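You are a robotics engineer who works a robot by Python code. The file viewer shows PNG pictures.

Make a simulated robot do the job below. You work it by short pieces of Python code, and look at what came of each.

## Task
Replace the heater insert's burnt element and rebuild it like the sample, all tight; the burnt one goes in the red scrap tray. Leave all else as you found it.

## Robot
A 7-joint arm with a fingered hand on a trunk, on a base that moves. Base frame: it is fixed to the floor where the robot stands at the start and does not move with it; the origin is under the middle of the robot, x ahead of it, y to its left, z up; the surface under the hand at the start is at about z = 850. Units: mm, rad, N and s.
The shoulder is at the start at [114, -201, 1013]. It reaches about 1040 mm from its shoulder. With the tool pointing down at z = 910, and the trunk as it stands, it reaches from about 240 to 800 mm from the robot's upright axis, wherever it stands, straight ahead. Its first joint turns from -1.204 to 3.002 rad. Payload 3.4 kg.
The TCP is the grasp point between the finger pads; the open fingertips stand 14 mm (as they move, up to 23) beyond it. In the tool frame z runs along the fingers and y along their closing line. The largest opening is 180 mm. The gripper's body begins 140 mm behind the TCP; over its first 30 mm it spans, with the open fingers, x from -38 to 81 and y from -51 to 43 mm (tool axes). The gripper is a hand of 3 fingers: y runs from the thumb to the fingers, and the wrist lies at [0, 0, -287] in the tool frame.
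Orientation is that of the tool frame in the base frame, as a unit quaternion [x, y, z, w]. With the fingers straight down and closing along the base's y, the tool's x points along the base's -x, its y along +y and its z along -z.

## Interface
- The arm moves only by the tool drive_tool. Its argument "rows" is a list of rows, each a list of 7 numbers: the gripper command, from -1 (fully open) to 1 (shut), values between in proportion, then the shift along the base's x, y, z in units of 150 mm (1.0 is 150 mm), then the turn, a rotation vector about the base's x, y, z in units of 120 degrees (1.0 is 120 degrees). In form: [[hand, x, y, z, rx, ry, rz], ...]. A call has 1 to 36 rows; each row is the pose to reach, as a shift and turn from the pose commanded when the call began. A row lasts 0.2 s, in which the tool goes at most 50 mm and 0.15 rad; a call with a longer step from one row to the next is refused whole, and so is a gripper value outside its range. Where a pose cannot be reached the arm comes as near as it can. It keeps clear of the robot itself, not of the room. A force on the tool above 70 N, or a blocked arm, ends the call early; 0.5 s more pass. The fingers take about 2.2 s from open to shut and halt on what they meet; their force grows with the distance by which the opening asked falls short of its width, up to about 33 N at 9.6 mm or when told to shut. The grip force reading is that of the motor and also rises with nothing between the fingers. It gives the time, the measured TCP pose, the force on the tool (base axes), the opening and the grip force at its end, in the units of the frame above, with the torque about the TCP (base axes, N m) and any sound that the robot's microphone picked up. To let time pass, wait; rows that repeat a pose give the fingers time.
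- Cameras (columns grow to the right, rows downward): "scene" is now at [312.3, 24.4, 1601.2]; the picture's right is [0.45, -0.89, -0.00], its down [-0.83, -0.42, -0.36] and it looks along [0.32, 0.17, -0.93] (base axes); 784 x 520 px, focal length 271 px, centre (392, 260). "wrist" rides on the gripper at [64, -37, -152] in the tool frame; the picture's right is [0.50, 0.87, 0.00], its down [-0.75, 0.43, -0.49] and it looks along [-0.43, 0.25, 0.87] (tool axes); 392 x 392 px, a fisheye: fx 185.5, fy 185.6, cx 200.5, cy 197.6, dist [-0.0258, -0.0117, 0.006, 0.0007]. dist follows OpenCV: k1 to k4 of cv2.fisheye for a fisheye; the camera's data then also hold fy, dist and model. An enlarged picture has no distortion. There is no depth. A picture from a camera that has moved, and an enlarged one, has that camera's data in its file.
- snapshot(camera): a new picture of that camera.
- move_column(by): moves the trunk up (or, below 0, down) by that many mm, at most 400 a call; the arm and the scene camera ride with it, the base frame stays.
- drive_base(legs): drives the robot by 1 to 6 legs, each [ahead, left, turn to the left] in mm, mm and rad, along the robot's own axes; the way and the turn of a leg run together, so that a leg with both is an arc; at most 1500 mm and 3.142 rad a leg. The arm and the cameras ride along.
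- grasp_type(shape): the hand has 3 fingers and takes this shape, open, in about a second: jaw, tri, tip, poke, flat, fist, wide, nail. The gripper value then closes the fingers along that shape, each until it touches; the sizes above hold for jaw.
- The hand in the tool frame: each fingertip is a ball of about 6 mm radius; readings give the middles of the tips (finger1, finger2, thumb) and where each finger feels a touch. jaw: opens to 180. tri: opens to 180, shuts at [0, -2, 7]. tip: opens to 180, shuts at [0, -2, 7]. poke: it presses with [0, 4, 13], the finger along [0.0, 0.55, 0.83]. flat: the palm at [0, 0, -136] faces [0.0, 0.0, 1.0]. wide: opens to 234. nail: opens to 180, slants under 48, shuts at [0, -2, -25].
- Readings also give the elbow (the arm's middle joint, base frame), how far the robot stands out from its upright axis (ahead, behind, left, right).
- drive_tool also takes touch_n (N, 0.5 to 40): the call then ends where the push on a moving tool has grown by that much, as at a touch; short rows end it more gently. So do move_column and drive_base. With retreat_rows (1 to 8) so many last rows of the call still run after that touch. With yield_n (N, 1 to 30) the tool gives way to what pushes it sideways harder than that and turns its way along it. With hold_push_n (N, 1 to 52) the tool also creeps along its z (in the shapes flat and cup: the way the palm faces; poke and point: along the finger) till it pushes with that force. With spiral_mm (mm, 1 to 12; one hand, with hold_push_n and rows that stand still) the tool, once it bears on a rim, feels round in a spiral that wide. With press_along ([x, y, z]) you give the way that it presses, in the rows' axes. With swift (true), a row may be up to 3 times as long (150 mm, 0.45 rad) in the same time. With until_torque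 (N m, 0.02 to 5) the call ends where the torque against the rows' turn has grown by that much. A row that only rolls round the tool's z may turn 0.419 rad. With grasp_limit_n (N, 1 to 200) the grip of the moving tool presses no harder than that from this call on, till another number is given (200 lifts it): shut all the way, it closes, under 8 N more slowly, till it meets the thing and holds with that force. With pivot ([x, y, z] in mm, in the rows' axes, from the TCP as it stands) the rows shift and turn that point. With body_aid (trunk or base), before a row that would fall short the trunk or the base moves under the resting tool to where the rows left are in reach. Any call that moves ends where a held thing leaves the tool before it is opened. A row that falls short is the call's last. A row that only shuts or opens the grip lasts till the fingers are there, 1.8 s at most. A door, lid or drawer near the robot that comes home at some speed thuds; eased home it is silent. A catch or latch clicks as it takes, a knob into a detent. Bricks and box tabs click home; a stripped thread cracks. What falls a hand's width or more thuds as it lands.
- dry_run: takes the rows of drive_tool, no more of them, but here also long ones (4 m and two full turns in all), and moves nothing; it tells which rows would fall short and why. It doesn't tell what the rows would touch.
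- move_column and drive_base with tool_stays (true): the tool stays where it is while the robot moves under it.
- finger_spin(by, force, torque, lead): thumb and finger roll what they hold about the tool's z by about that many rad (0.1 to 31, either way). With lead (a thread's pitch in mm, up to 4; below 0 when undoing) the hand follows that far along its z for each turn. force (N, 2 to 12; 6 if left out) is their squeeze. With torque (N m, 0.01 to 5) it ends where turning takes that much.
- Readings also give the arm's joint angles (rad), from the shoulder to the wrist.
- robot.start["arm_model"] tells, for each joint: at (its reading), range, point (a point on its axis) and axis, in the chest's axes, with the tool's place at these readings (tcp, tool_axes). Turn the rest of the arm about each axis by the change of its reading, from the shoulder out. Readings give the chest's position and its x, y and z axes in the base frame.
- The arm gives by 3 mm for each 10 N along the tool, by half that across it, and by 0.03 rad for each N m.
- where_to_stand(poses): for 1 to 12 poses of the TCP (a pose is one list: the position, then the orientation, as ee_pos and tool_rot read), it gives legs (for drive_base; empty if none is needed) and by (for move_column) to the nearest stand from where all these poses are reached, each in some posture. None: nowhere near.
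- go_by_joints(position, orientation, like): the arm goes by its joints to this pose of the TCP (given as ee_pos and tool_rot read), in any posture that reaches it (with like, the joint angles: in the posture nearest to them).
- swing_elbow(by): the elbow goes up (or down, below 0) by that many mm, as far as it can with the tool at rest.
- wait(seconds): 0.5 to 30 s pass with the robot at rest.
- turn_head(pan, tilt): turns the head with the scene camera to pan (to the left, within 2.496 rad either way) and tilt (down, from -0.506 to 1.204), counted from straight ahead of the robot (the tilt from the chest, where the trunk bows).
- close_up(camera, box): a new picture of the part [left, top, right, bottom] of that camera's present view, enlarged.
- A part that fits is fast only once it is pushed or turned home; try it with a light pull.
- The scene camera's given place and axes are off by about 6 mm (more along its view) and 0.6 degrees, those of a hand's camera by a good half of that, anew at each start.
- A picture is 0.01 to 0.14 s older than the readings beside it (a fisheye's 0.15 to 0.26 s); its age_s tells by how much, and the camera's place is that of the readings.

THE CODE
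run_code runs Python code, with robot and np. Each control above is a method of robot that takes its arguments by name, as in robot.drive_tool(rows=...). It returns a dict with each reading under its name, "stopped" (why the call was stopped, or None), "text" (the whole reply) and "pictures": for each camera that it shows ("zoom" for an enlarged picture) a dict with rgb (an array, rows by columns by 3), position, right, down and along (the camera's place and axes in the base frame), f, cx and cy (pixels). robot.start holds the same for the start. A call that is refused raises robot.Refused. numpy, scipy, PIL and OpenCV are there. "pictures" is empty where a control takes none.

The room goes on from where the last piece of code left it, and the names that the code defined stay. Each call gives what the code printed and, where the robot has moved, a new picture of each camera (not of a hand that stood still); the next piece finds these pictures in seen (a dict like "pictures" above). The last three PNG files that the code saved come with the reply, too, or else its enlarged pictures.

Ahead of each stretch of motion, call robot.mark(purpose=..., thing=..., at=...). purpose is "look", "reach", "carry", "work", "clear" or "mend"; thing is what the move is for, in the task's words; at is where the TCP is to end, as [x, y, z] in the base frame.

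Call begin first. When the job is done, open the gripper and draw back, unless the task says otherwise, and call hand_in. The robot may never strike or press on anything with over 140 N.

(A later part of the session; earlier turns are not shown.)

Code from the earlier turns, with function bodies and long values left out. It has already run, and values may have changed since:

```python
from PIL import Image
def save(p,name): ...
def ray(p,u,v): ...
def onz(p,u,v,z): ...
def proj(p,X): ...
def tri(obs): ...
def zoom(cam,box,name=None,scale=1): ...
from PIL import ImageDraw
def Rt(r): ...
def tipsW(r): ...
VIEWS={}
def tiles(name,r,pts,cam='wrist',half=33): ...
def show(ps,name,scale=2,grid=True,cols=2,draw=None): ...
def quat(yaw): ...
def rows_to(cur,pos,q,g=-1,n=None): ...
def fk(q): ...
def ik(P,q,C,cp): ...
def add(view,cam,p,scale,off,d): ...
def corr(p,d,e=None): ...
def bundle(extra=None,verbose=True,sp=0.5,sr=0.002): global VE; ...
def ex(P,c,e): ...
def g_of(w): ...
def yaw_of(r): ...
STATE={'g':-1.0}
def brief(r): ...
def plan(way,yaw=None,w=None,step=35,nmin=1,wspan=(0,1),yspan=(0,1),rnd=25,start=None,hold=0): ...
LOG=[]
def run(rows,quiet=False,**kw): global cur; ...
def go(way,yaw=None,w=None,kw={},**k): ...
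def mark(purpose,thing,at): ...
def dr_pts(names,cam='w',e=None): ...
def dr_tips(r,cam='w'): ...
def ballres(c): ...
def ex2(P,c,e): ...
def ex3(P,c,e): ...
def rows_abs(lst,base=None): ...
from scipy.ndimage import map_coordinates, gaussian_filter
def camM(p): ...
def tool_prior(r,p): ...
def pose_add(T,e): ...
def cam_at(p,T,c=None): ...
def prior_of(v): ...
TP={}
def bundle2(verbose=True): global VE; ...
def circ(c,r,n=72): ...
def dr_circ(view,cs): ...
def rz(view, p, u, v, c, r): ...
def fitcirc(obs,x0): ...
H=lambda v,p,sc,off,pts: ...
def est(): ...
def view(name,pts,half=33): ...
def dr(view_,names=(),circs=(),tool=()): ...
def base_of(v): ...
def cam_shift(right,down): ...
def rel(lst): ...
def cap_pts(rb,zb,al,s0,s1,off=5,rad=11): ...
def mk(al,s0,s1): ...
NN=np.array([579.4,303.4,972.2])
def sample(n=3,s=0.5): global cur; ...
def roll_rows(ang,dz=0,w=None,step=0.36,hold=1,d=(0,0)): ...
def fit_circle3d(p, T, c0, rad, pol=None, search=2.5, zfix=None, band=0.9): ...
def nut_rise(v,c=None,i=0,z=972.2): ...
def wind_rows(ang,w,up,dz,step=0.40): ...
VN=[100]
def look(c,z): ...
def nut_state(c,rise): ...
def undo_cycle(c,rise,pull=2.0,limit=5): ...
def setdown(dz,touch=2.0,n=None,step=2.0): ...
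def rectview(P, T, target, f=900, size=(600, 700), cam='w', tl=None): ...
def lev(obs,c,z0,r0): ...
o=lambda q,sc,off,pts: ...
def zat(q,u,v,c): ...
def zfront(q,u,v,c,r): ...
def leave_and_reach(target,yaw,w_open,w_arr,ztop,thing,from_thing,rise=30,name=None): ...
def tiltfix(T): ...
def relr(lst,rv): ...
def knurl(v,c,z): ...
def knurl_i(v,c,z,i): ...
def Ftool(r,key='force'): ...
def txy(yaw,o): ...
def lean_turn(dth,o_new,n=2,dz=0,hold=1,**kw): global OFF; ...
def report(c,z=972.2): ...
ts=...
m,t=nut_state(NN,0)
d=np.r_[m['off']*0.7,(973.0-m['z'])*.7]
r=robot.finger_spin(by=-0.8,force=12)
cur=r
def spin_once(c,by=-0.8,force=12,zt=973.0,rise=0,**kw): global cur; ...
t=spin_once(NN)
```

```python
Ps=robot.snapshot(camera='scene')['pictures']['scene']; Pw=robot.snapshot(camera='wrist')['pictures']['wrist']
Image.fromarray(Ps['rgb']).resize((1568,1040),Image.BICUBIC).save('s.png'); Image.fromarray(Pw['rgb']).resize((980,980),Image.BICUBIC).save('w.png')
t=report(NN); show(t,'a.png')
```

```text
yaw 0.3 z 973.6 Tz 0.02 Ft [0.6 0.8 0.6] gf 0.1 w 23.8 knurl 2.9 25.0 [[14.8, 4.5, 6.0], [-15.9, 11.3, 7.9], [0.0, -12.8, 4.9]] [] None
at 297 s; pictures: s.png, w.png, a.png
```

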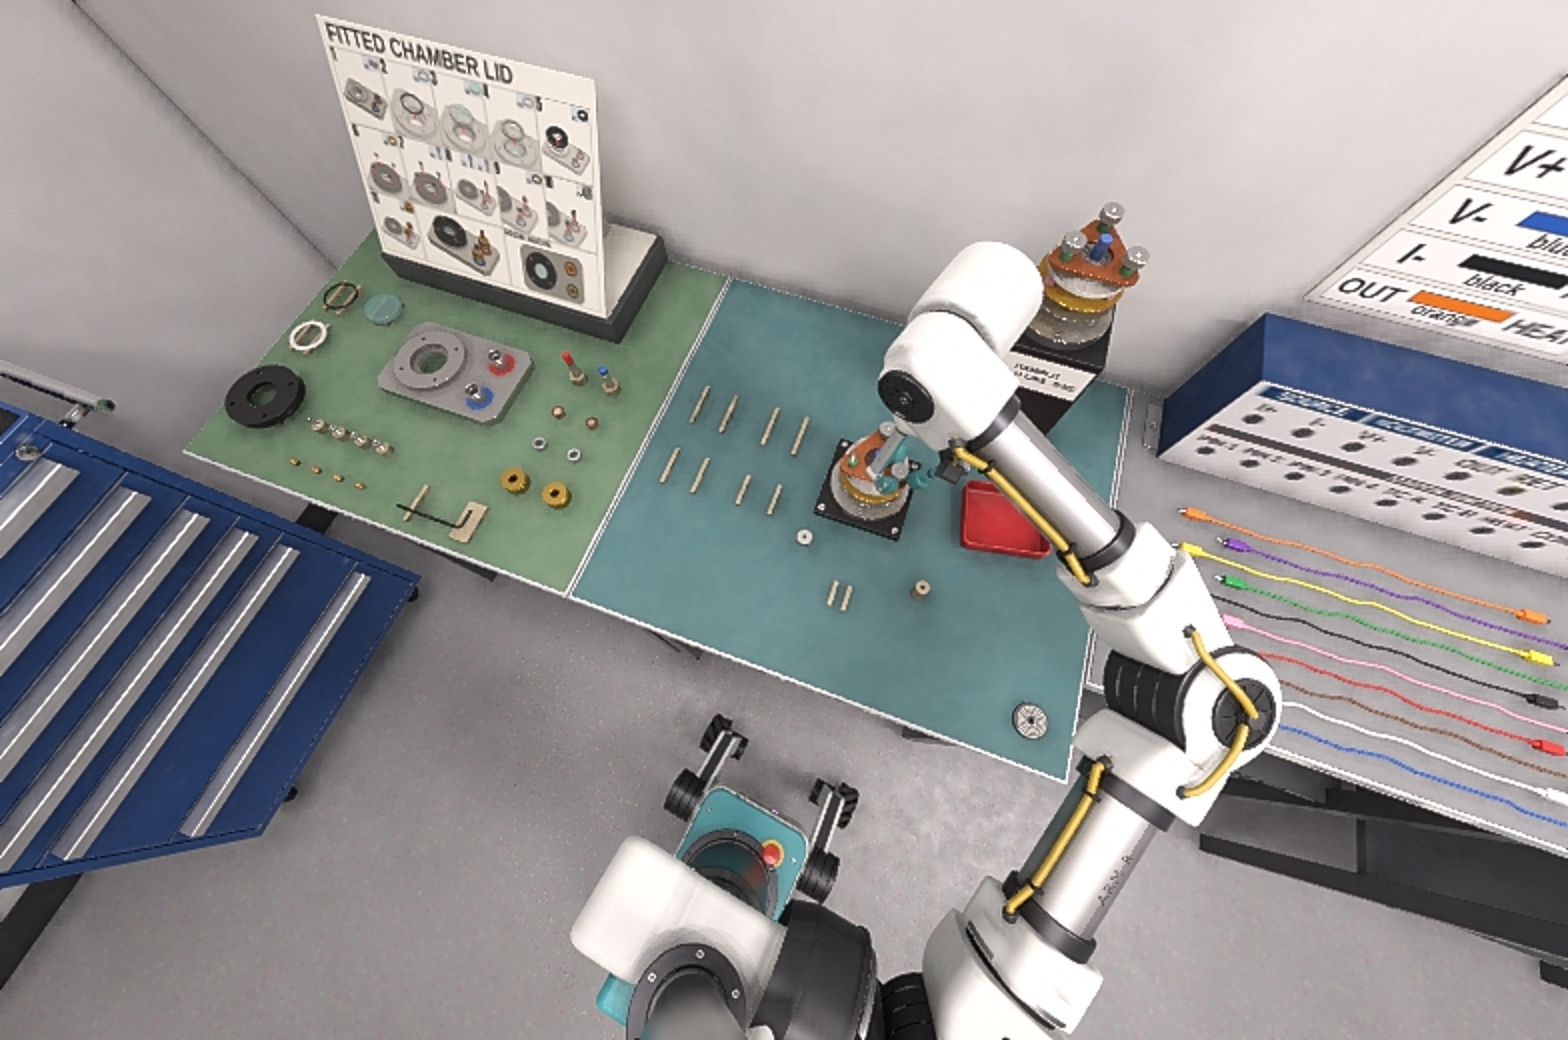

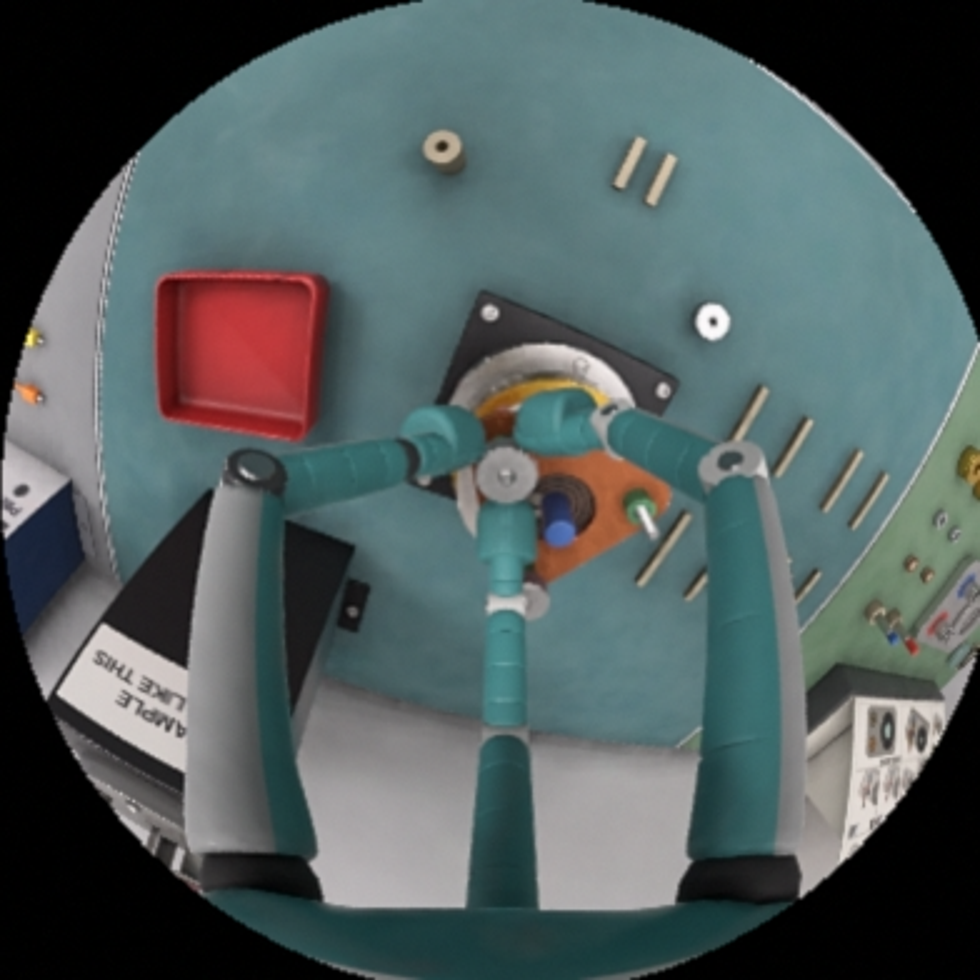

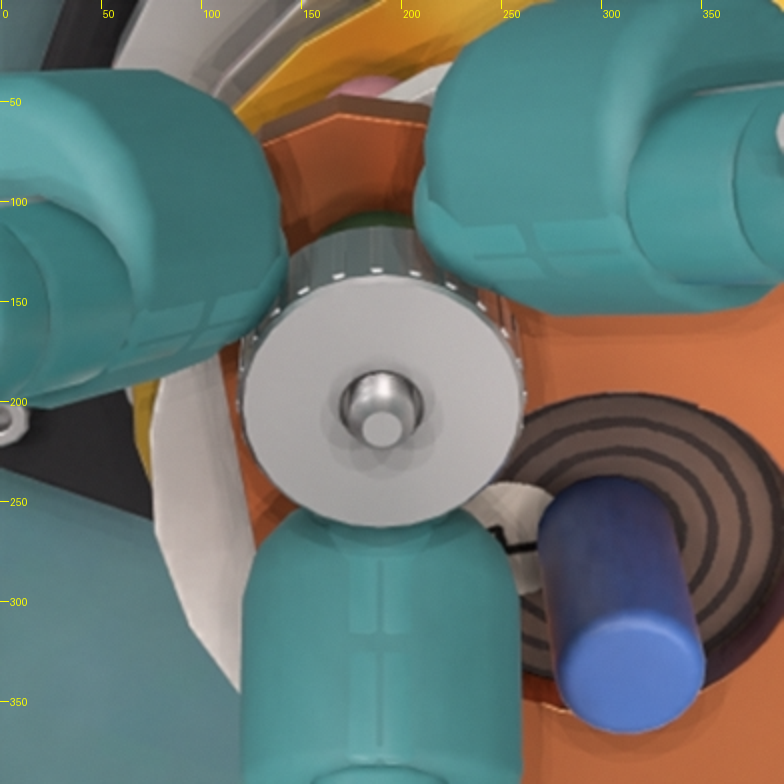

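```python
for k in range(3):
    m,t=nut_state(NN,0); print(m)
print(est())
for r in LOG[-12:]:
    print(r['t'],r['ee_pos'],'yaw %.0f'%np.degrees(yaw_of(r)),r['wrist_torque'],r['width'],r['gripper_force'],r['fingertips'],r['stopped'])
```

```text
{'rise': np.float64(0.07), 'side': np.float64(0.02), 'r1': np.float64(10.82), 'r2': np.float64(1.48), 'tip': array([580.41, 303.19]), 'off': array([2.02, 3.34]), 'z': np.float64(972.7138387859338), 'v': 'w150'}
{'rise': np.float64(0.08), 'side': np.float64(0.18), 'r1': np.float64(10.88), 'r2': np.float64(1.46), 'tip': array([580.36, 303.22]), 'off': array([1.97, 3.37]), 'z': np.float64(972.7138387859338), 'v': 'w151'}
{'rise': np.float64(0.12), 'side': np.float64(-0.03), 'r1': np.float64(10.83), 'r2': np.float64(1.46), 'tip': array([580.37, 303.21]), 'off': array([1.98, 3.36]), 'z': np.float64(972.7138387859338), 'v': 'w152'}
{'ee_pos': array([578.35, 299.83, 972.71]), 'tool_rot': array([-0.,  1.,  0.,  0.])}
259.9 [579.7, 304.2, 974.3] yaw -97 [-0.03, 0.01, -0.01] 26.0 0.1 [[16.8, 10.0, 6.6], [-16.3, 9.7, 7.1], [0.0, -19.7, 7.3]] None
261.2 [578.1, 305.0, 973.2] yaw -97 [-0.02, -0.03, 0.01] 18.5 5.3 [[12.7, 7.4, 6.7], [-11.8, 7.2, 6.7], [-0.2, -13.3, 6.0]] None
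262.9 [577.8, 305.1, 973.1] yaw -86 [-0.03, -0.02, -0.07] 19.1 6.3 [[10.7, 8.3, 6.2], [-14.4, 7.2, 6.9], [-0.2, -13.3, 6.0]] None
264.1 [577.6, 305.0, 973.1] yaw -75 [-0.01, 0.02, -0.15] 19.2 7.8 [[10.8, 8.3, 5.5], [-13.3, 6.2, 6.7], [-0.2, -13.3, 6.0]] None
265.1 [579.2, 303.3, 973.1] yaw -64 [-0.03, -0.03, -0.16] 20.1 8.0 [[12.2, 7.2, 6.8], [-13.4, 5.3, 5.9], [-0.2, -13.3, 6.0]] None
265.9 [579.1, 303.5, 972.9] yaw -55 [-0.03, -0.03, -0.18] 19.9 8.3 [[11.6, 9.5, 7.3], [-12.9, 3.5, 5.8], [-0.2, -13.3, 6.0]] None
266.9 [578.2, 305.6, 973.6] yaw -46 [0.01, 0.02, 0.07] 15.9 8.0 [[8.8, 0.3, 5.4], [-6.0, 11.5, 6.4], [-0.2, -11.0, 5.9]] None
268.2 [579.0, 305.3, 972.9] yaw -46 [0.0, 0.03, -0.01] 30.6 0.1 [[17.9, 10.2, 6.3], [-19.4, 11.6, 6.8], [0.0, -21.5, 6.7]] None
269.2 [579.5, 304.8, 972.9] yaw -46 [0.0, -0.02, 0.0] 24.0 0.1 [[16.0, 8.8, 6.2], [-16.4, 9.2, 7.0], [-0.7, -18.5, 7.0]] None
275.9 [579.1, 301.6, 972.7] yaw 0 [0.02, -0.03, -0.04] 28.0 0.0 [[16.8, 9.7, 7.8], [-18.5, 10.1, 7.2], [0.4, -20.4, 7.0]] None
276.7 [579.4, 303.4, 974.4] yaw 0 [0.02, -0.03, -0.02] 28.2 0.1 [[18.2, 10.3, 7.6], [-18.5, 10.1, 7.2], [0.4, -20.4, 7.0]] None
296.6 [577.6, 299.2, 973.6] yaw 0 [0.0, 0.03, 0.02] 23.8 0.1 [[14.8, 4.5, 6.0], [-15.9, 11.3, 7.9], [0.0, -12.8, 4.9]] None
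at 297 s; pictures: 596_zoom.png, 599_zoom.png, 602_zoom.png
```

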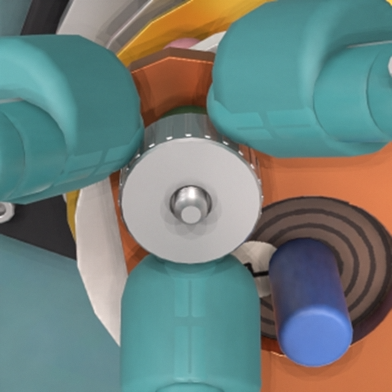

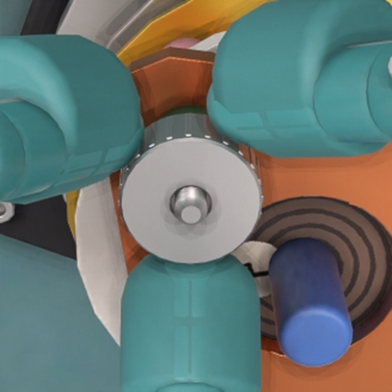

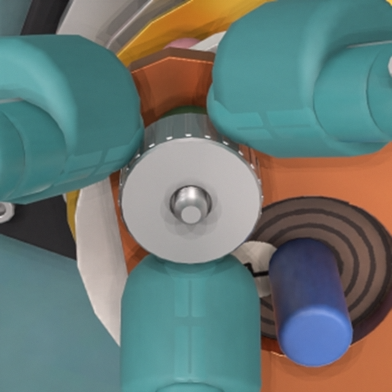

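```python
mark('work','nut N',[*NN[:2],973])
STATE['g']=g_of(24)
run(rel([(27,(1.0,1.7,0.2)),(27,(2.0,3.3,0.3))]),quiet=True)
m,t=nut_state(NN,0); print(m, cur['fingertips'])
d=np.r_[m['off']*0.7,(973-m['z'])*.7]
run(rel([(13,d),(13,d)]),grasp_limit_n=8)
t0=report(NN)
run(roll_rows(np.radians(40),0.1,w=13,step=0.12,hold=2),until_torque=0.2)
t1=report(NN)
show(t+t0+t1,'a.png',scale=1.5,cols=3)
```

```text
{'rise': np.float64(0.76), 'side': np.float64(-0.05), 'r1': np.float64(10.91), 'r2': np.float64(1.51), 'tip': array([580.79, 304.27]), 'off': array([0.06, 0.13]), 'z': np.float64(973.2580018782281), 'v': 'w153'} [[17.0, 5.8, 6.4], [-16.4, 11.2, 7.4], [0.3, -16.6, 5.3]]
t 298.9 pos [580.0, 304.9, 972.3] yaw 0.2 tilt [4. 2.] F [-1.0, 2.6, 0.1] T [0.01, 0.02, 0.01] w 22.8 gf 8.2 stop None
    fingertips: [[11.9, 7.6, 7.7], [-11.4, 7.0, 5.8], [0.3, -16.6, 5.3]]
    touch: [[8.9, 3.8, 6.8], [-8.3, 3.3, 6.1], [0.0, -11.4, 5.6]]
    joints allow a turn about the tool's z of: [3.84, -2.793]
yaw 0.2 z 972.3 Tz 0.01 Ft [ 1.   2.6 -0.1] gf 8.2 w 22.8 knurl 2.8 24.7 [[11.9, 7.6, 7.7], [-11.4, 7.0, 5.8], [0.3, -16.6, 5.3]] [] None
t 301.2 pos [580.2, 305.2, 973.2] yaw 40.2 tilt [1.7 7. ] F [1.9, 3.1, 0.2] T [0.02, 0.0, -0.13] w 21.8 gf 7.8 stop None
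    mean force: [2.07, 3.24, 0.15]
    fingertips: [[11.6, 8.6, 7.0], [-12.8, 3.5, 5.8], [0.1, -15.5, 6.1]]
    touch: [[8.8, 6.8, 7.5], [-9.2, 2.8, 5.7], [0.1, -10.0, 5.3]]
    joints allow a turn about the tool's z of: [4.538, -2.094]
yaw 40.2 z 973.2 Tz -0.13 Ft [-3.5  1.1 -0.2] gf 7.8 w 21.8 knurl 2.2 23.0 [[11.6, 8.6, 7.0], [-12.8, 3.5, 5.8], [0.1, -15.5, 6.1]] [] None
at 301 s; pictures: scene, wrist, a.png
```

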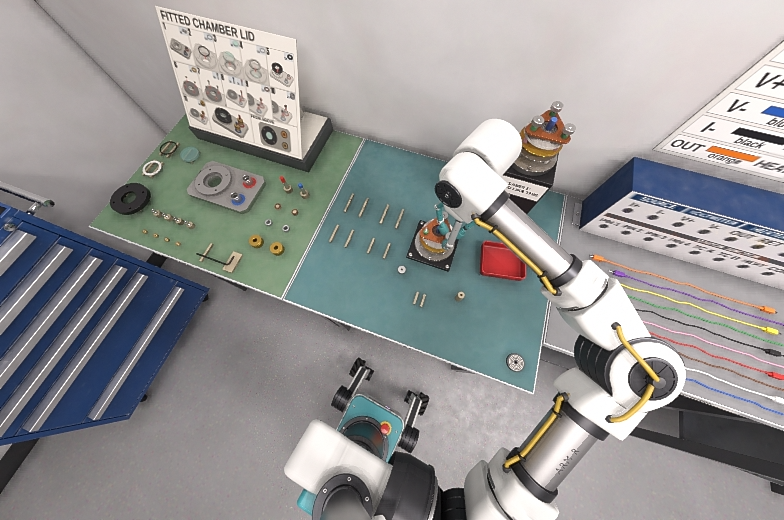

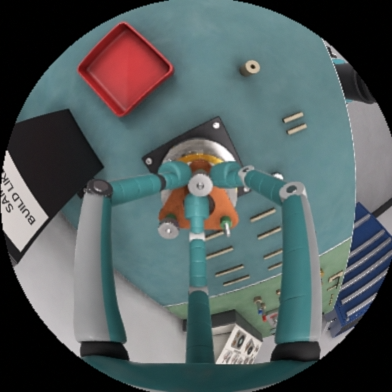

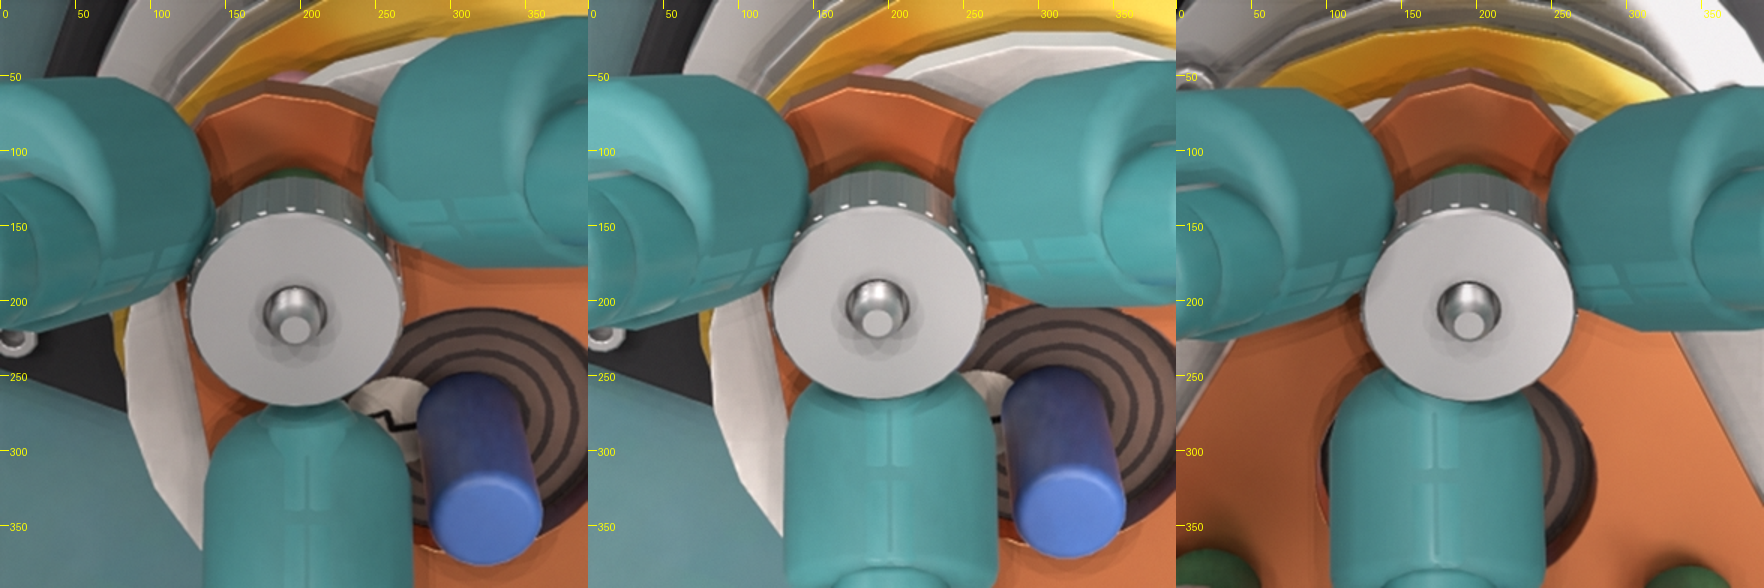

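```python
run(roll_rows(np.radians(22),0.05,w=13,step=0.12,hold=2,d=(0.3,0.5)),until_torque=0.08)
t1=report(NN)
show(t1,'a.png',scale=1.5,cols=3)
```

```text
t 303.0 pos [577.5, 304.1, 972.6] yaw 62.3 tilt [1.4 5.5] F [-7.6, -0.8, -0.2] T [0.0, 0.04, -0.04] w 23.6 gf 8.8 stop None
    mean force: [-7.86, 0.26, -0.33]
    fingertips: [[8.5, 9.4, 6.2], [-7.4, 10.7, 5.2], [0.0, -18.2, 6.0]]
    touch: [[7.3, 5.2, 6.1], [-4.7, 6.2, 5.2], [-0.1, -14.1, 6.5]]
    joints allow a turn about the tool's z of: [4.887, -1.571]
yaw 62.3 z 972.6 Tz -0.04 Ft [4.2 6.4 0.2] gf 8.8 w 23.6 knurl 1.5 22.4 [[8.5, 9.4, 6.2], [-7.4, 10.7, 5.2], [0.0, -18.2, 6.0]] [] None
at 303 s; pictures: scene, wrist, a.png
```

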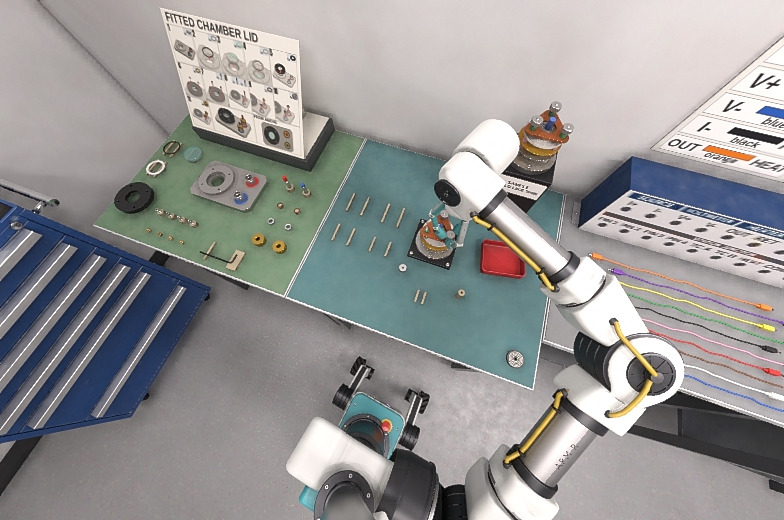

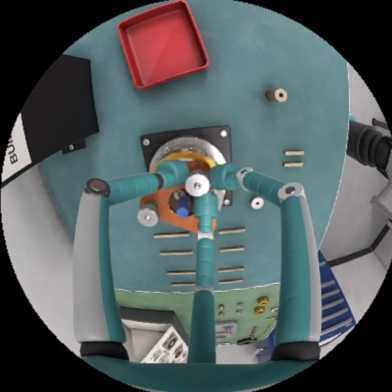

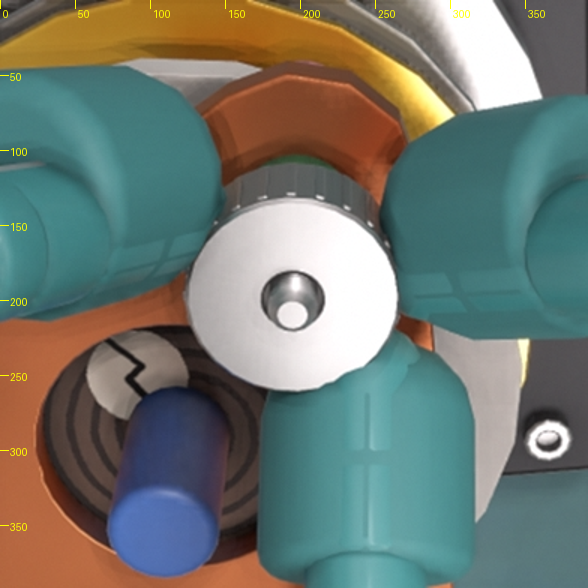

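```python
for i,r in enumerate(LOG):
    if 'fingers rolled' in r['text'] or 'strokes' in r['text']:
        p=LOG[i-1]
        print(i,'t %.1f->%.1f'%(p['t'],r['t']),'yaw %.0f->%.0f'%(np.degrees(yaw_of(p)),np.degrees(yaw_of(r))),p['ee_pos'],r['ee_pos'],'w',p['width'],r['width'],r['stopped'],[l for l in r['text'].split('\n') if not l.startswith(('t:','ee_pos','tool_rot','force:','wrist_torque','width','gripper_force','joint angles','elbow','trunk','robot x','stands out','chest','head pan'))])
print()
for i,r in enumerate(LOG):
    if abs(r['wrist_torque'][2])>0.09: print(i,r['t'],'yaw %.0f'%np.degrees(yaw_of(r)),r['wrist_torque'],r['force'],r['width'],r['gripper_force'],r['fingertips'],r['stopped'])
```

```text
5 t 12.9->53.0 yaw -23->19 [570.8, 365.3, 973.6] [573.4, 360.4, 988.4] w 19.4 1.5 the grip shut on nothing ['mean force: [0.07, -1.06, 1.16]', 'shape: tip', 'fingertips: [[6.8, 4.1, 5.3], [0.3, 0.8, 6.3], [-0.2, -6.9, 6.5]]', 'fingers rolled: -2.478', 'strokes: 3', 'stopped: the grip shut on nothing']
90 t 253.1->259.9 yaw -142->-97 [579.2, 304.7, 974.3] [579.7, 304.2, 974.3] w 24.4 26.0 None ['mean force: [-0.66, -0.66, 1.78]', 'shape: tip', 'fingertips: [[16.8, 10.0, 6.6], [-16.3, 9.7, 7.1], [0.0, -19.7, 7.3]]', 'fingers rolled: -0.803', 'strokes: 1']
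99 t 269.2->275.9 yaw -46->0 [579.5, 304.8, 972.9] [579.1, 301.6, 972.7] w 24.0 28.0 None ['mean force: [-0.07, -1.06, 1.9]', 'shape: tip', 'fingertips: [[16.8, 9.7, 7.8], [-18.5, 10.1, 7.2], [0.4, -20.4, 7.0]]', 'fingers rolled: -0.803', 'strokes: 1']
101 t 276.7->296.6 yaw 0->0 [579.4, 303.4, 974.4] [577.6, 299.2, 973.6] w 28.2 23.8 None ['mean force: [0.19, 0.16, -0.92]', 'shape: tip', 'fingertips: [[14.8, 4.5, 6.0], [-15.9, 11.3, 7.9], [0.0, -12.8, 4.9]]', 'fingers rolled: -0.803', 'strokes: 2']

42 127.0 yaw -121 [-0.01, 0.06, -0.11] [-2.9, -0.1, -0.6] 18.1 6.7 [[12.5, 7.4, 7.0], [-12.0, 6.3, 7.4], [-0.9, -14.1, 6.8]] None
62 197.5 yaw -123 [0.01, -0.01, -0.14] [-0.7, 1.9, 0.4] 18.7 7.6 [[11.2, 8.1, 7.4], [-14.1, 6.2, 6.8], [0.8, -14.8, 6.7]] None
63 198.6 yaw -113 [0.02, 0.02, -0.17] [-2.3, -1.7, -0.1] 19.4 8.1 [[12.1, 8.4, 6.5], [-12.3, 4.8, 6.1], [0.3, -14.5, 6.0]] None
64 199.6 yaw -103 [-0.05, -0.03, -0.19] [-3.3, -3.2, 0.1] 18.9 8.2 [[12.1, 8.4, 6.5], [-14.3, 4.3, 7.1], [0.3, -14.5, 6.0]] None
77 237.3 yaw -113 [0.03, 0.0, -0.17] [-3.4, -1.9, 0.0] 18.2 14.4 [[12.2, 9.3, 7.2], [-11.8, 5.8, 6.4], [0.1, -13.4, 5.9]] None
93 264.1 yaw -75 [-0.01, 0.02, -0.15] [-1.4, 0.4, 0.0] 19.2 7.8 [[10.8, 8.3, 5.5], [-13.3, 6.2, 6.7], [-0.2, -13.3, 6.0]] None
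94 265.1 yaw -64 [-0.03, -0.03, -0.16] [-0.4, -2.5, 0.7] 20.1 8.0 [[12.2, 7.2, 6.8], [-13.4, 5.3, 5.9], [-0.2, -13.3, 6.0]] None
95 265.9 yaw -55 [-0.03, -0.03, -0.18] [1.4, -3.9, -0.2] 19.9 8.3 [[11.6, 9.5, 7.3], [-12.9, 3.5, 5.8], [-0.2, -13.3, 6.0]] None
104 301.2 yaw 40 [0.02, 0.0, -0.13] [1.9, 3.1, 0.2] 21.8 7.8 [[11.6, 8.6, 7.0], [-12.8, 3.5, 5.8], [0.1, -15.5, 6.1]] None
at 303 s; pictures: none, as the robot has not moved
```

```python
mark('work','nut N',[*NN[:2],973])
run(rel([(27,(0,0,0)),(27,(0,0,0))]),quiet=True)
m,t=nut_state(NN,0); print(m,cur['fingertips'])
k0=report(NN)
show(t,'a.png',scale=1.5,cols=3)
```

```text
{'rise': np.float64(0.51), 'side': np.float64(-0.0), 'r1': np.float64(10.92), 'r2': np.float64(1.4), 'tip': array([579.19, 303.84]), 'off': array([ 1.91, -1.59]), 'z': np.float64(972.9330549082545), 'v': 'w157'} [[9.4, 11.1, 6.3], [-9.1, 11.3, 5.7], [0.0, -18.2, 6.0]]
yaw 62.4 z 972.2 Tz 0.01 Ft [-1.2  1.5  0.1] gf 0.1 w 24.3 knurl 2.5 21.7 [[9.4, 11.1, 6.3], [-9.1, 11.3, 5.7], [0.0, -18.2, 6.0]] [] None
at 304 s; pictures: scene, wrist, a.png
```

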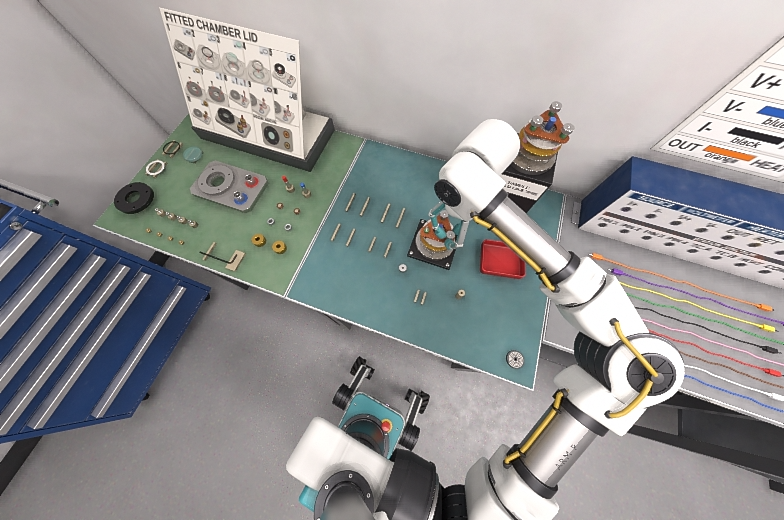

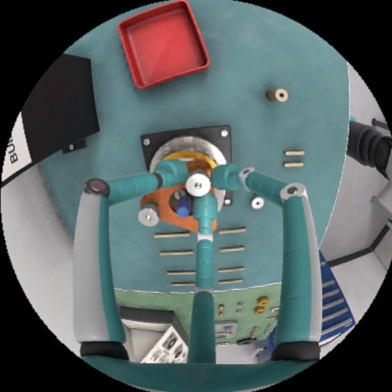

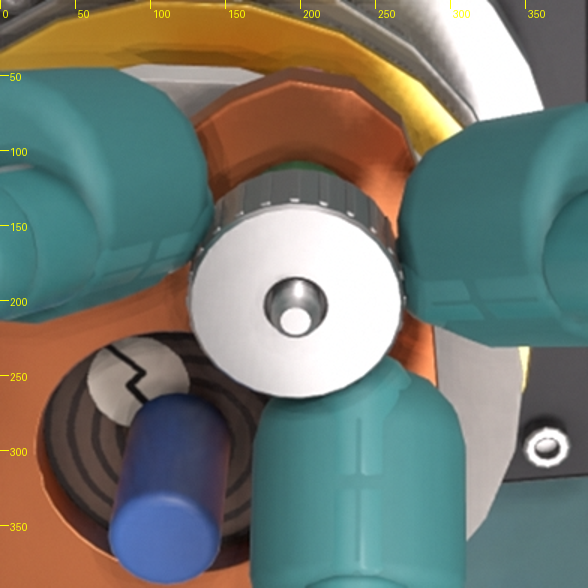

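```python
run(relr([(33,(0.8,-0.7,0)),(33,(1.4,-1.2,0)),(25,(1.6,-1.3,0))],(0,0,0)),quiet=True)
m,t=nut_state(NN,0); print(m,cur['fingertips'],cur['width'])
if np.linalg.norm(m['off'])<1.6:
    r=robot.finger_spin(by=-1.4,force=12,torque=0.6); cur=r; LOG.append(r); STATE['g']=g_of(r['width']); brief(r)
    t=t+report(NN)
show(t,'a.png',scale=1.5,cols=3)
```

```text
{'rise': np.float64(0.95), 'side': np.float64(-0.28), 'r1': np.float64(10.74), 'r2': np.float64(1.4), 'tip': array([580.79, 303.31]), 'off': array([-2.1,  0.4]), 'z': np.float64(973.4259966583786), 'v': 'w159'} [[17.9, 10.0, 8.4], [-16.9, 9.7, 7.9], [-0.4, -20.0, 7.6]] 24.9
at 306 s; pictures: scene, wrist, a.png
```

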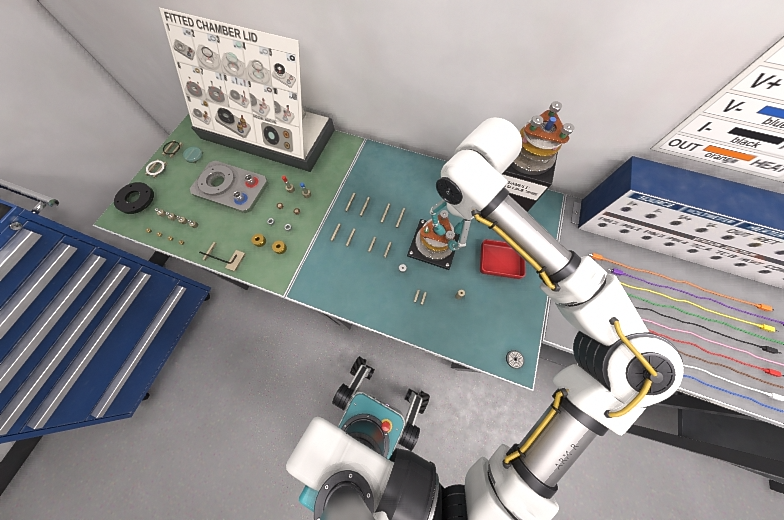

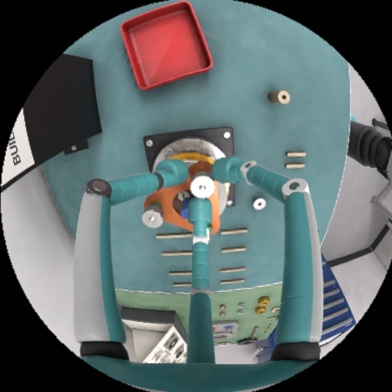

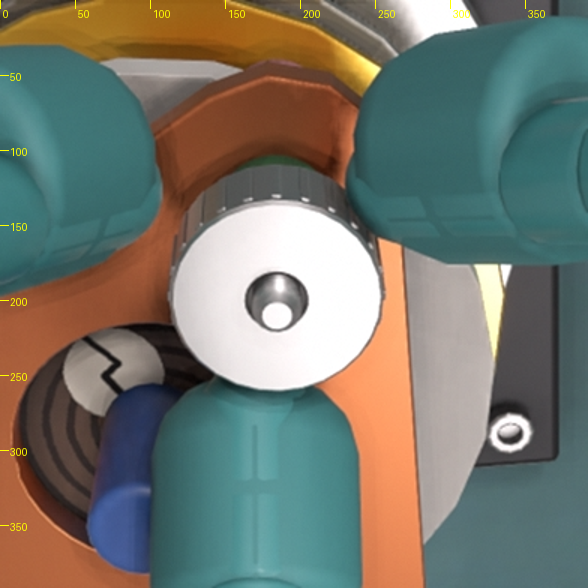

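```python
run(rel([(None,(-1.4,0.3,-0.4)),(None,(-1.4,0.3,-0.4))]),quiet=True)
m,t=nut_state(NN,0); print(m,cur['fingertips'],cur['width'])
if np.linalg.norm(m['off'])<1.6:
    r=robot.finger_spin(by=-1.4,force=12,torque=0.6); cur=r; LOG.append(r); STATE['g']=g_of(r['width']); brief(r)
    t=t+report(NN)
show(t,'a.png',scale=1.5,cols=3)
```

```text
{'rise': np.float64(0.49), 'side': np.float64(-0.01), 'r1': np.float64(10.78), 'r2': np.float64(1.4), 'tip': array([579.15, 303.37]), 'off': array([-1.1 , -0.18]), 'z': np.float64(972.0703310326314), 'v': 'w160'} [[17.4, 9.1, 7.0], [-16.3, 9.9, 6.5], [-0.6, -18.8, 8.4]] 24.6
t 321.7 pos [577.1, 303.8, 972.5] yaw 82.3 tilt [-2.1 11.5] F [0.4, -0.1, 0.5] T [-0.02, -0.02, -0.02] w 24.4 gf 0.0 stop None
    mean force: [-0.23, -0.72, -0.57]
    fingertips: [[16.3, 10.7, 7.7], [-16.4, 9.4, 6.7], [0.0, -17.8, 6.8]]
    fingers rolled: -1.396
    strokes: 2
yaw 82.3 z 972.5 Tz -0.02 Ft [ 0.  -0.4 -0.5] gf 0.0 w 24.4 knurl 6.6 20.4 [[16.3, 10.7, 7.7], [-16.4, 9.4, 6.7], [0.0, -17.8, 6.8]] [] None
at 322 s; pictures: scene, wrist, a.png
```

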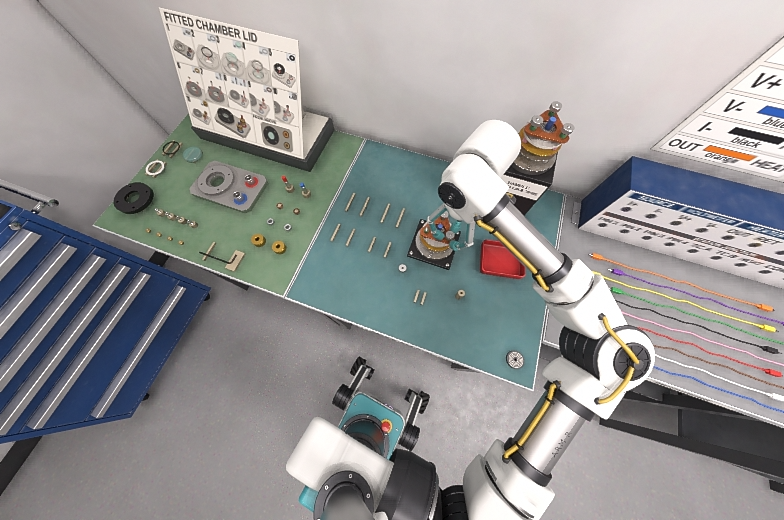

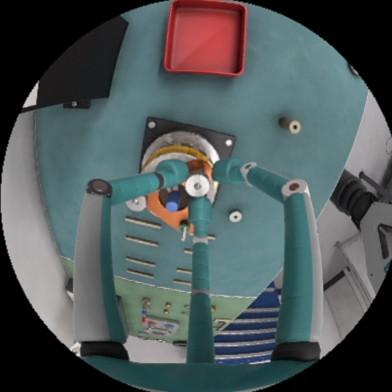

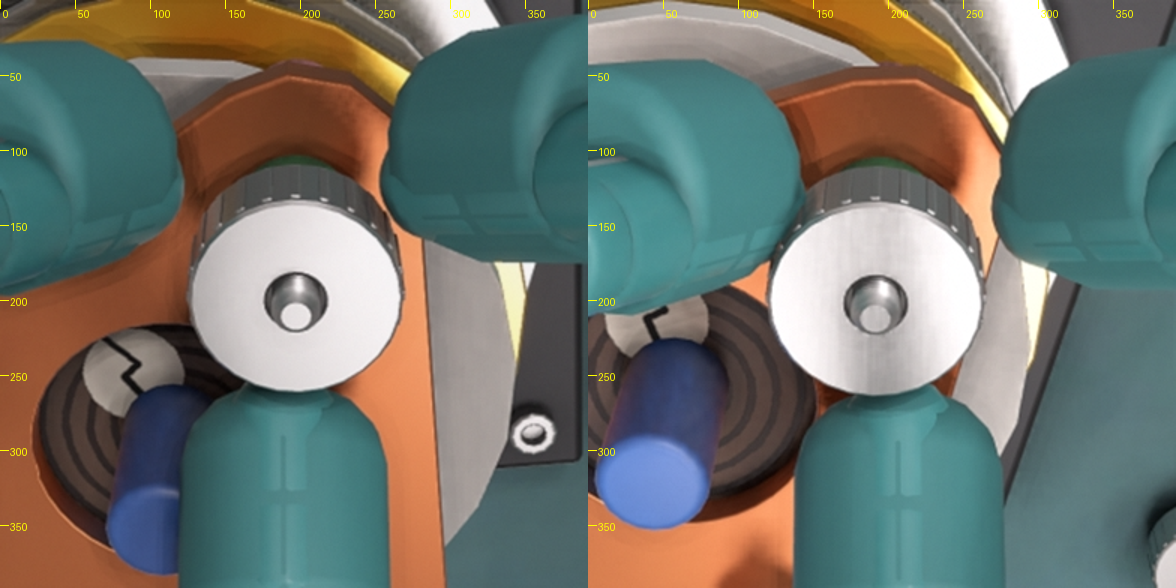

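```python
def topmap(v,c,z=972.2,R_=12,res=0.1):
    p=VIEWS[v]['tiles'][0]; T=TP[v]; top,r1,_=fit_circle3d(p,T,[*c[:2],z],10.8,search=2.5); q=cam_at(p,T)
    xs=np.arange(-R_,R_,res); X,Y=np.meshgrid(xs,-xs); P=top+np.stack([X.ravel(),Y.ravel(),0*X.ravel()],1)
    u=proj(q,P)-.5; g=p['rgb'].astype(float).mean(2)
    return map_coordinates(g,[u[:,1],u[:,0]],order=1).reshape(X.shape),np.hypot(X,Y)
ims=[]; names=['w%d'%k for k in range(VN[0]-17,VN[0]+1)]
for v in names:
    I,rr=topmap(v,NN); M=((rr>4.5)&(rr<10)).astype(float)
    H=(gaussian_filter(I*M,1.5)/np.maximum(gaussian_filter(M,1.5),1e-3)-gaussian_filter(I*M,10)/np.maximum(gaussian_filter(M,10),1e-3))*M
    im=Image.fromarray(np.clip(128+H*50,0,255).astype(np.uint8)); d=ImageDraw.Draw(im); d.text((2,2),v+' t%.0f y%.0f'%(VIEWS[v]['r']['t'],np.degrees(yaw_of(VIEWS[v]['r']))),fill=255); ims.append(np.array(im))
Image.fromarray(np.vstack([np.hstack(ims[i:i+6]) for i in range(0,18,6)])).save('a.png')
```

```text
at 322 s; pictures: a.png
```

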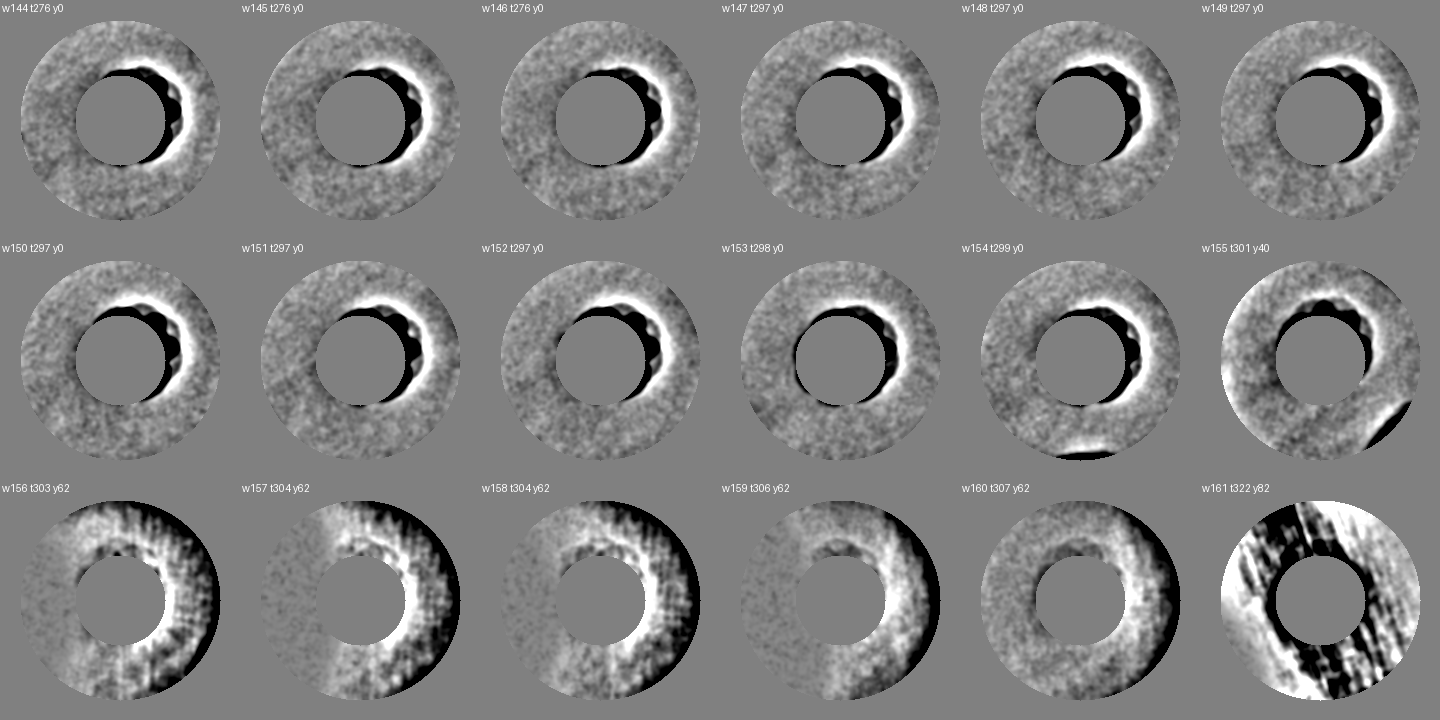

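```python
m,t=nut_state(NN,0); print(m)
d=np.r_[m['off']*0.6,(973-m['z'])*.6]
rows=rel([(13,d),(13,d)]); rr=roll_rows(np.radians(38),0.1,w=13,step=0.14,hold=2)
for r_ in rr: r_[1]+=d[0]/150; r_[2]+=d[1]/150; r_[3]+=d[2]/150
run(rows+rr,grasp_limit_n=10)
t1=report(NN)
show(t+t1,'a.png',scale=1.5,cols=3)
```

```text
{'rise': np.float64(0.19), 'side': np.float64(0.06), 'r1': np.float64(10.79), 'r2': np.float64(1.54), 'tip': array([579.97, 303.91]), 'off': array([ 2.94, -0.25]), 'z': np.float64(972.3649490543046), 'v': 'w162'}
t 324.3 pos [578.9, 302.8, 972.6] yaw 120.4 tilt [-7.4 11.2] F [-1.7, -1.0, -0.3] T [0.0, 0.04, -0.05] w 18.1 gf 10.1 stop None
    mean force: [-1.11, -1.56, 0.11]
    fingertips: [[12.1, 8.0, 7.1], [-11.8, 8.4, 5.9], [-0.1, -14.1, 7.4]]
    touch: [[8.2, 4.7, 6.9], [-8.5, 4.7, 5.7], [0.1, -11.1, 6.9]]
    joints allow a turn about the tool's z of: [5.934, -0.698]
yaw 120.4 z 972.6 Tz -0.05 Ft [0.  2.  0.3] gf 10.1 w 18.1 knurl 13.9 5.3 [[12.1, 8.0, 7.1], [-11.8, 8.4, 5.9], [-0.1, -14.1, 7.4]] [] None
at 324 s; pictures: scene, wrist, a.png
```

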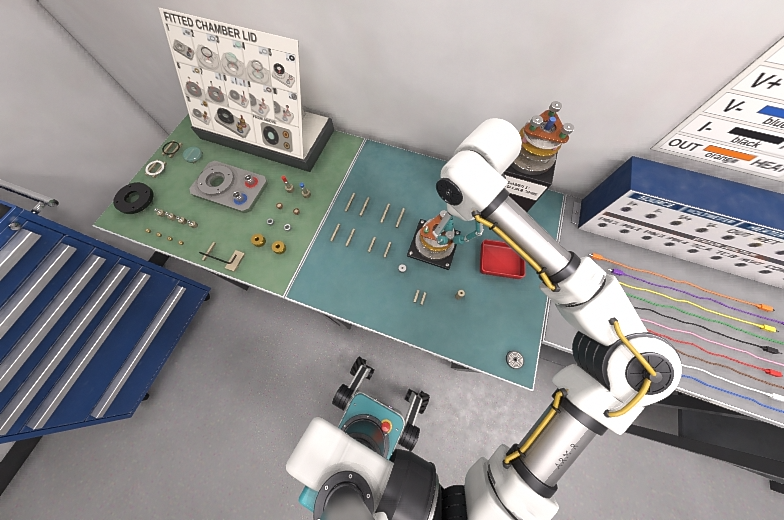

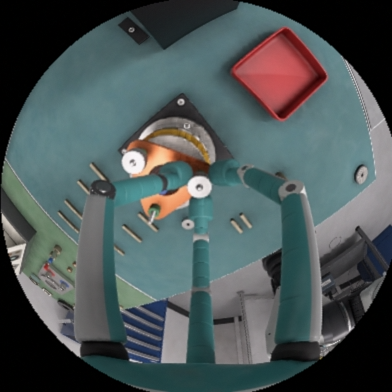

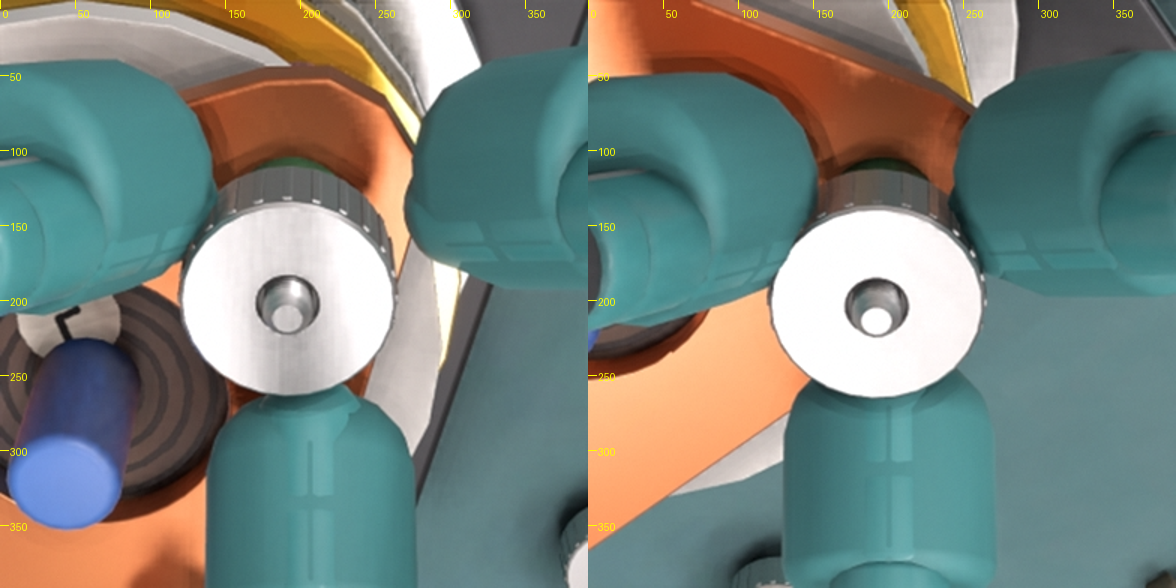

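```python
run(roll_rows(np.radians(25),0.1,w=13,step=0.2,hold=1),grasp_limit_n=7)
m,t=undo_cycle(NN,0.3,pull=0.3)
print(cur['wrist_torque'],cur['fingertips'])
show(t,'a.png',scale=1.5,cols=3)
```

```text
t 325.4 pos [578.8, 302.4, 972.4] yaw 145.4 tilt [-14.1   8.6] F [1.0, -2.3, 0.9] T [0.0, 0.0, -0.07] w 19.2 gf 6.5 stop None
    fingertips: [[12.7, 7.4, 6.6], [-12.0, 6.9, 6.1], [0.1, -15.4, 7.4]]
    touch: [[9.2, 4.6, 6.8], [-7.8, 5.0, 5.1], [-0.9, -10.5, 7.3]]
    joints allow a turn about the tool's z of: [6.283, -0.175]
  open: rise 1.0 off [0.2  0.45] z 973.8 yaw -164
  end: rise 1.69 off [0.93 0.23] z 975.0 F [-1.8, 1.4, -2.1] gf 4.7 w 19.4 None
[0.02, 0.04, -0.02] [[12.7, 6.4, 7.7], [-11.9, 7.4, 7.0], [-0.1, -14.6, 6.2]]
at 336 s; pictures: scene, wrist, a.png
```

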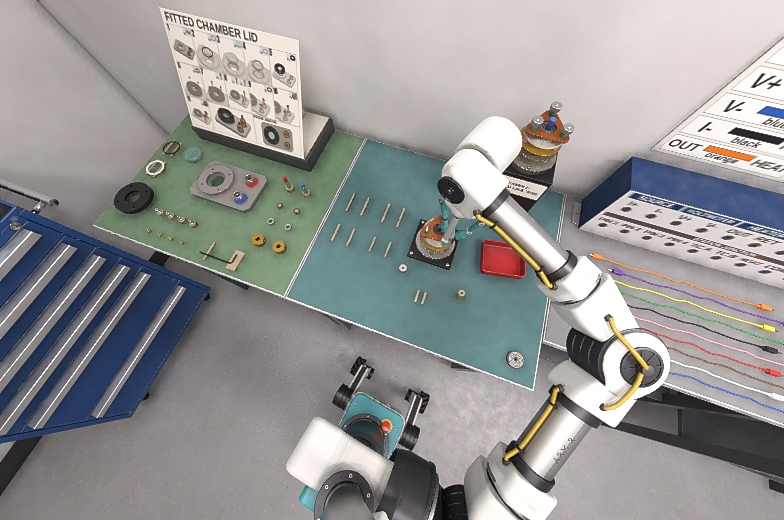

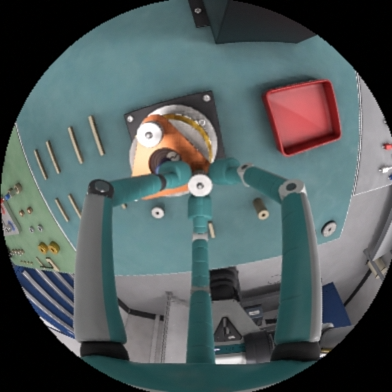

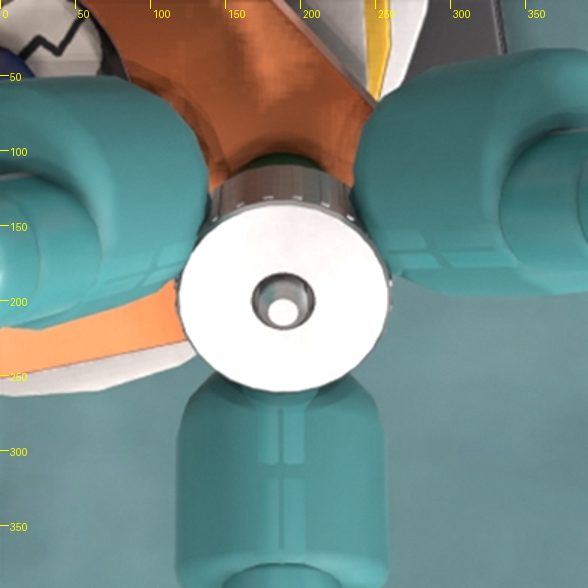

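```python
m,t=undo_cycle(NN,1.2,pull=0.3)
if m is not None:
    m,t2=undo_cycle(NN,2.05,pull=1.5); t=t+t2
print(cur['wrist_torque'],cur['fingertips'])
show(t,'a.png',scale=1.5,cols=3)
```

```text
open: rise 1.9 off [ 0.67 -0.82] z 974.4 yaw -165
  end: rise 2.14 off [ 0.03 -0.27] z 975.0 F [-0.5, 1.8, 0.7] gf 5.0 w 18.0 None
  open: rise 2.05 off [-0.53  0.92] z 975.3 yaw -164
  end: rise 2.9 off [0.91 0.57] z 976.1 F [-2.9, -1.8, 0.3] gf 5.2 w 20.3 None
[-0.06, 0.03, -0.04] [[12.9, 8.5, 7.1], [-12.6, 6.4, 7.3], [-0.2, -15.1, 6.2]]
at 355 s; pictures: scene, wrist, a.png
```

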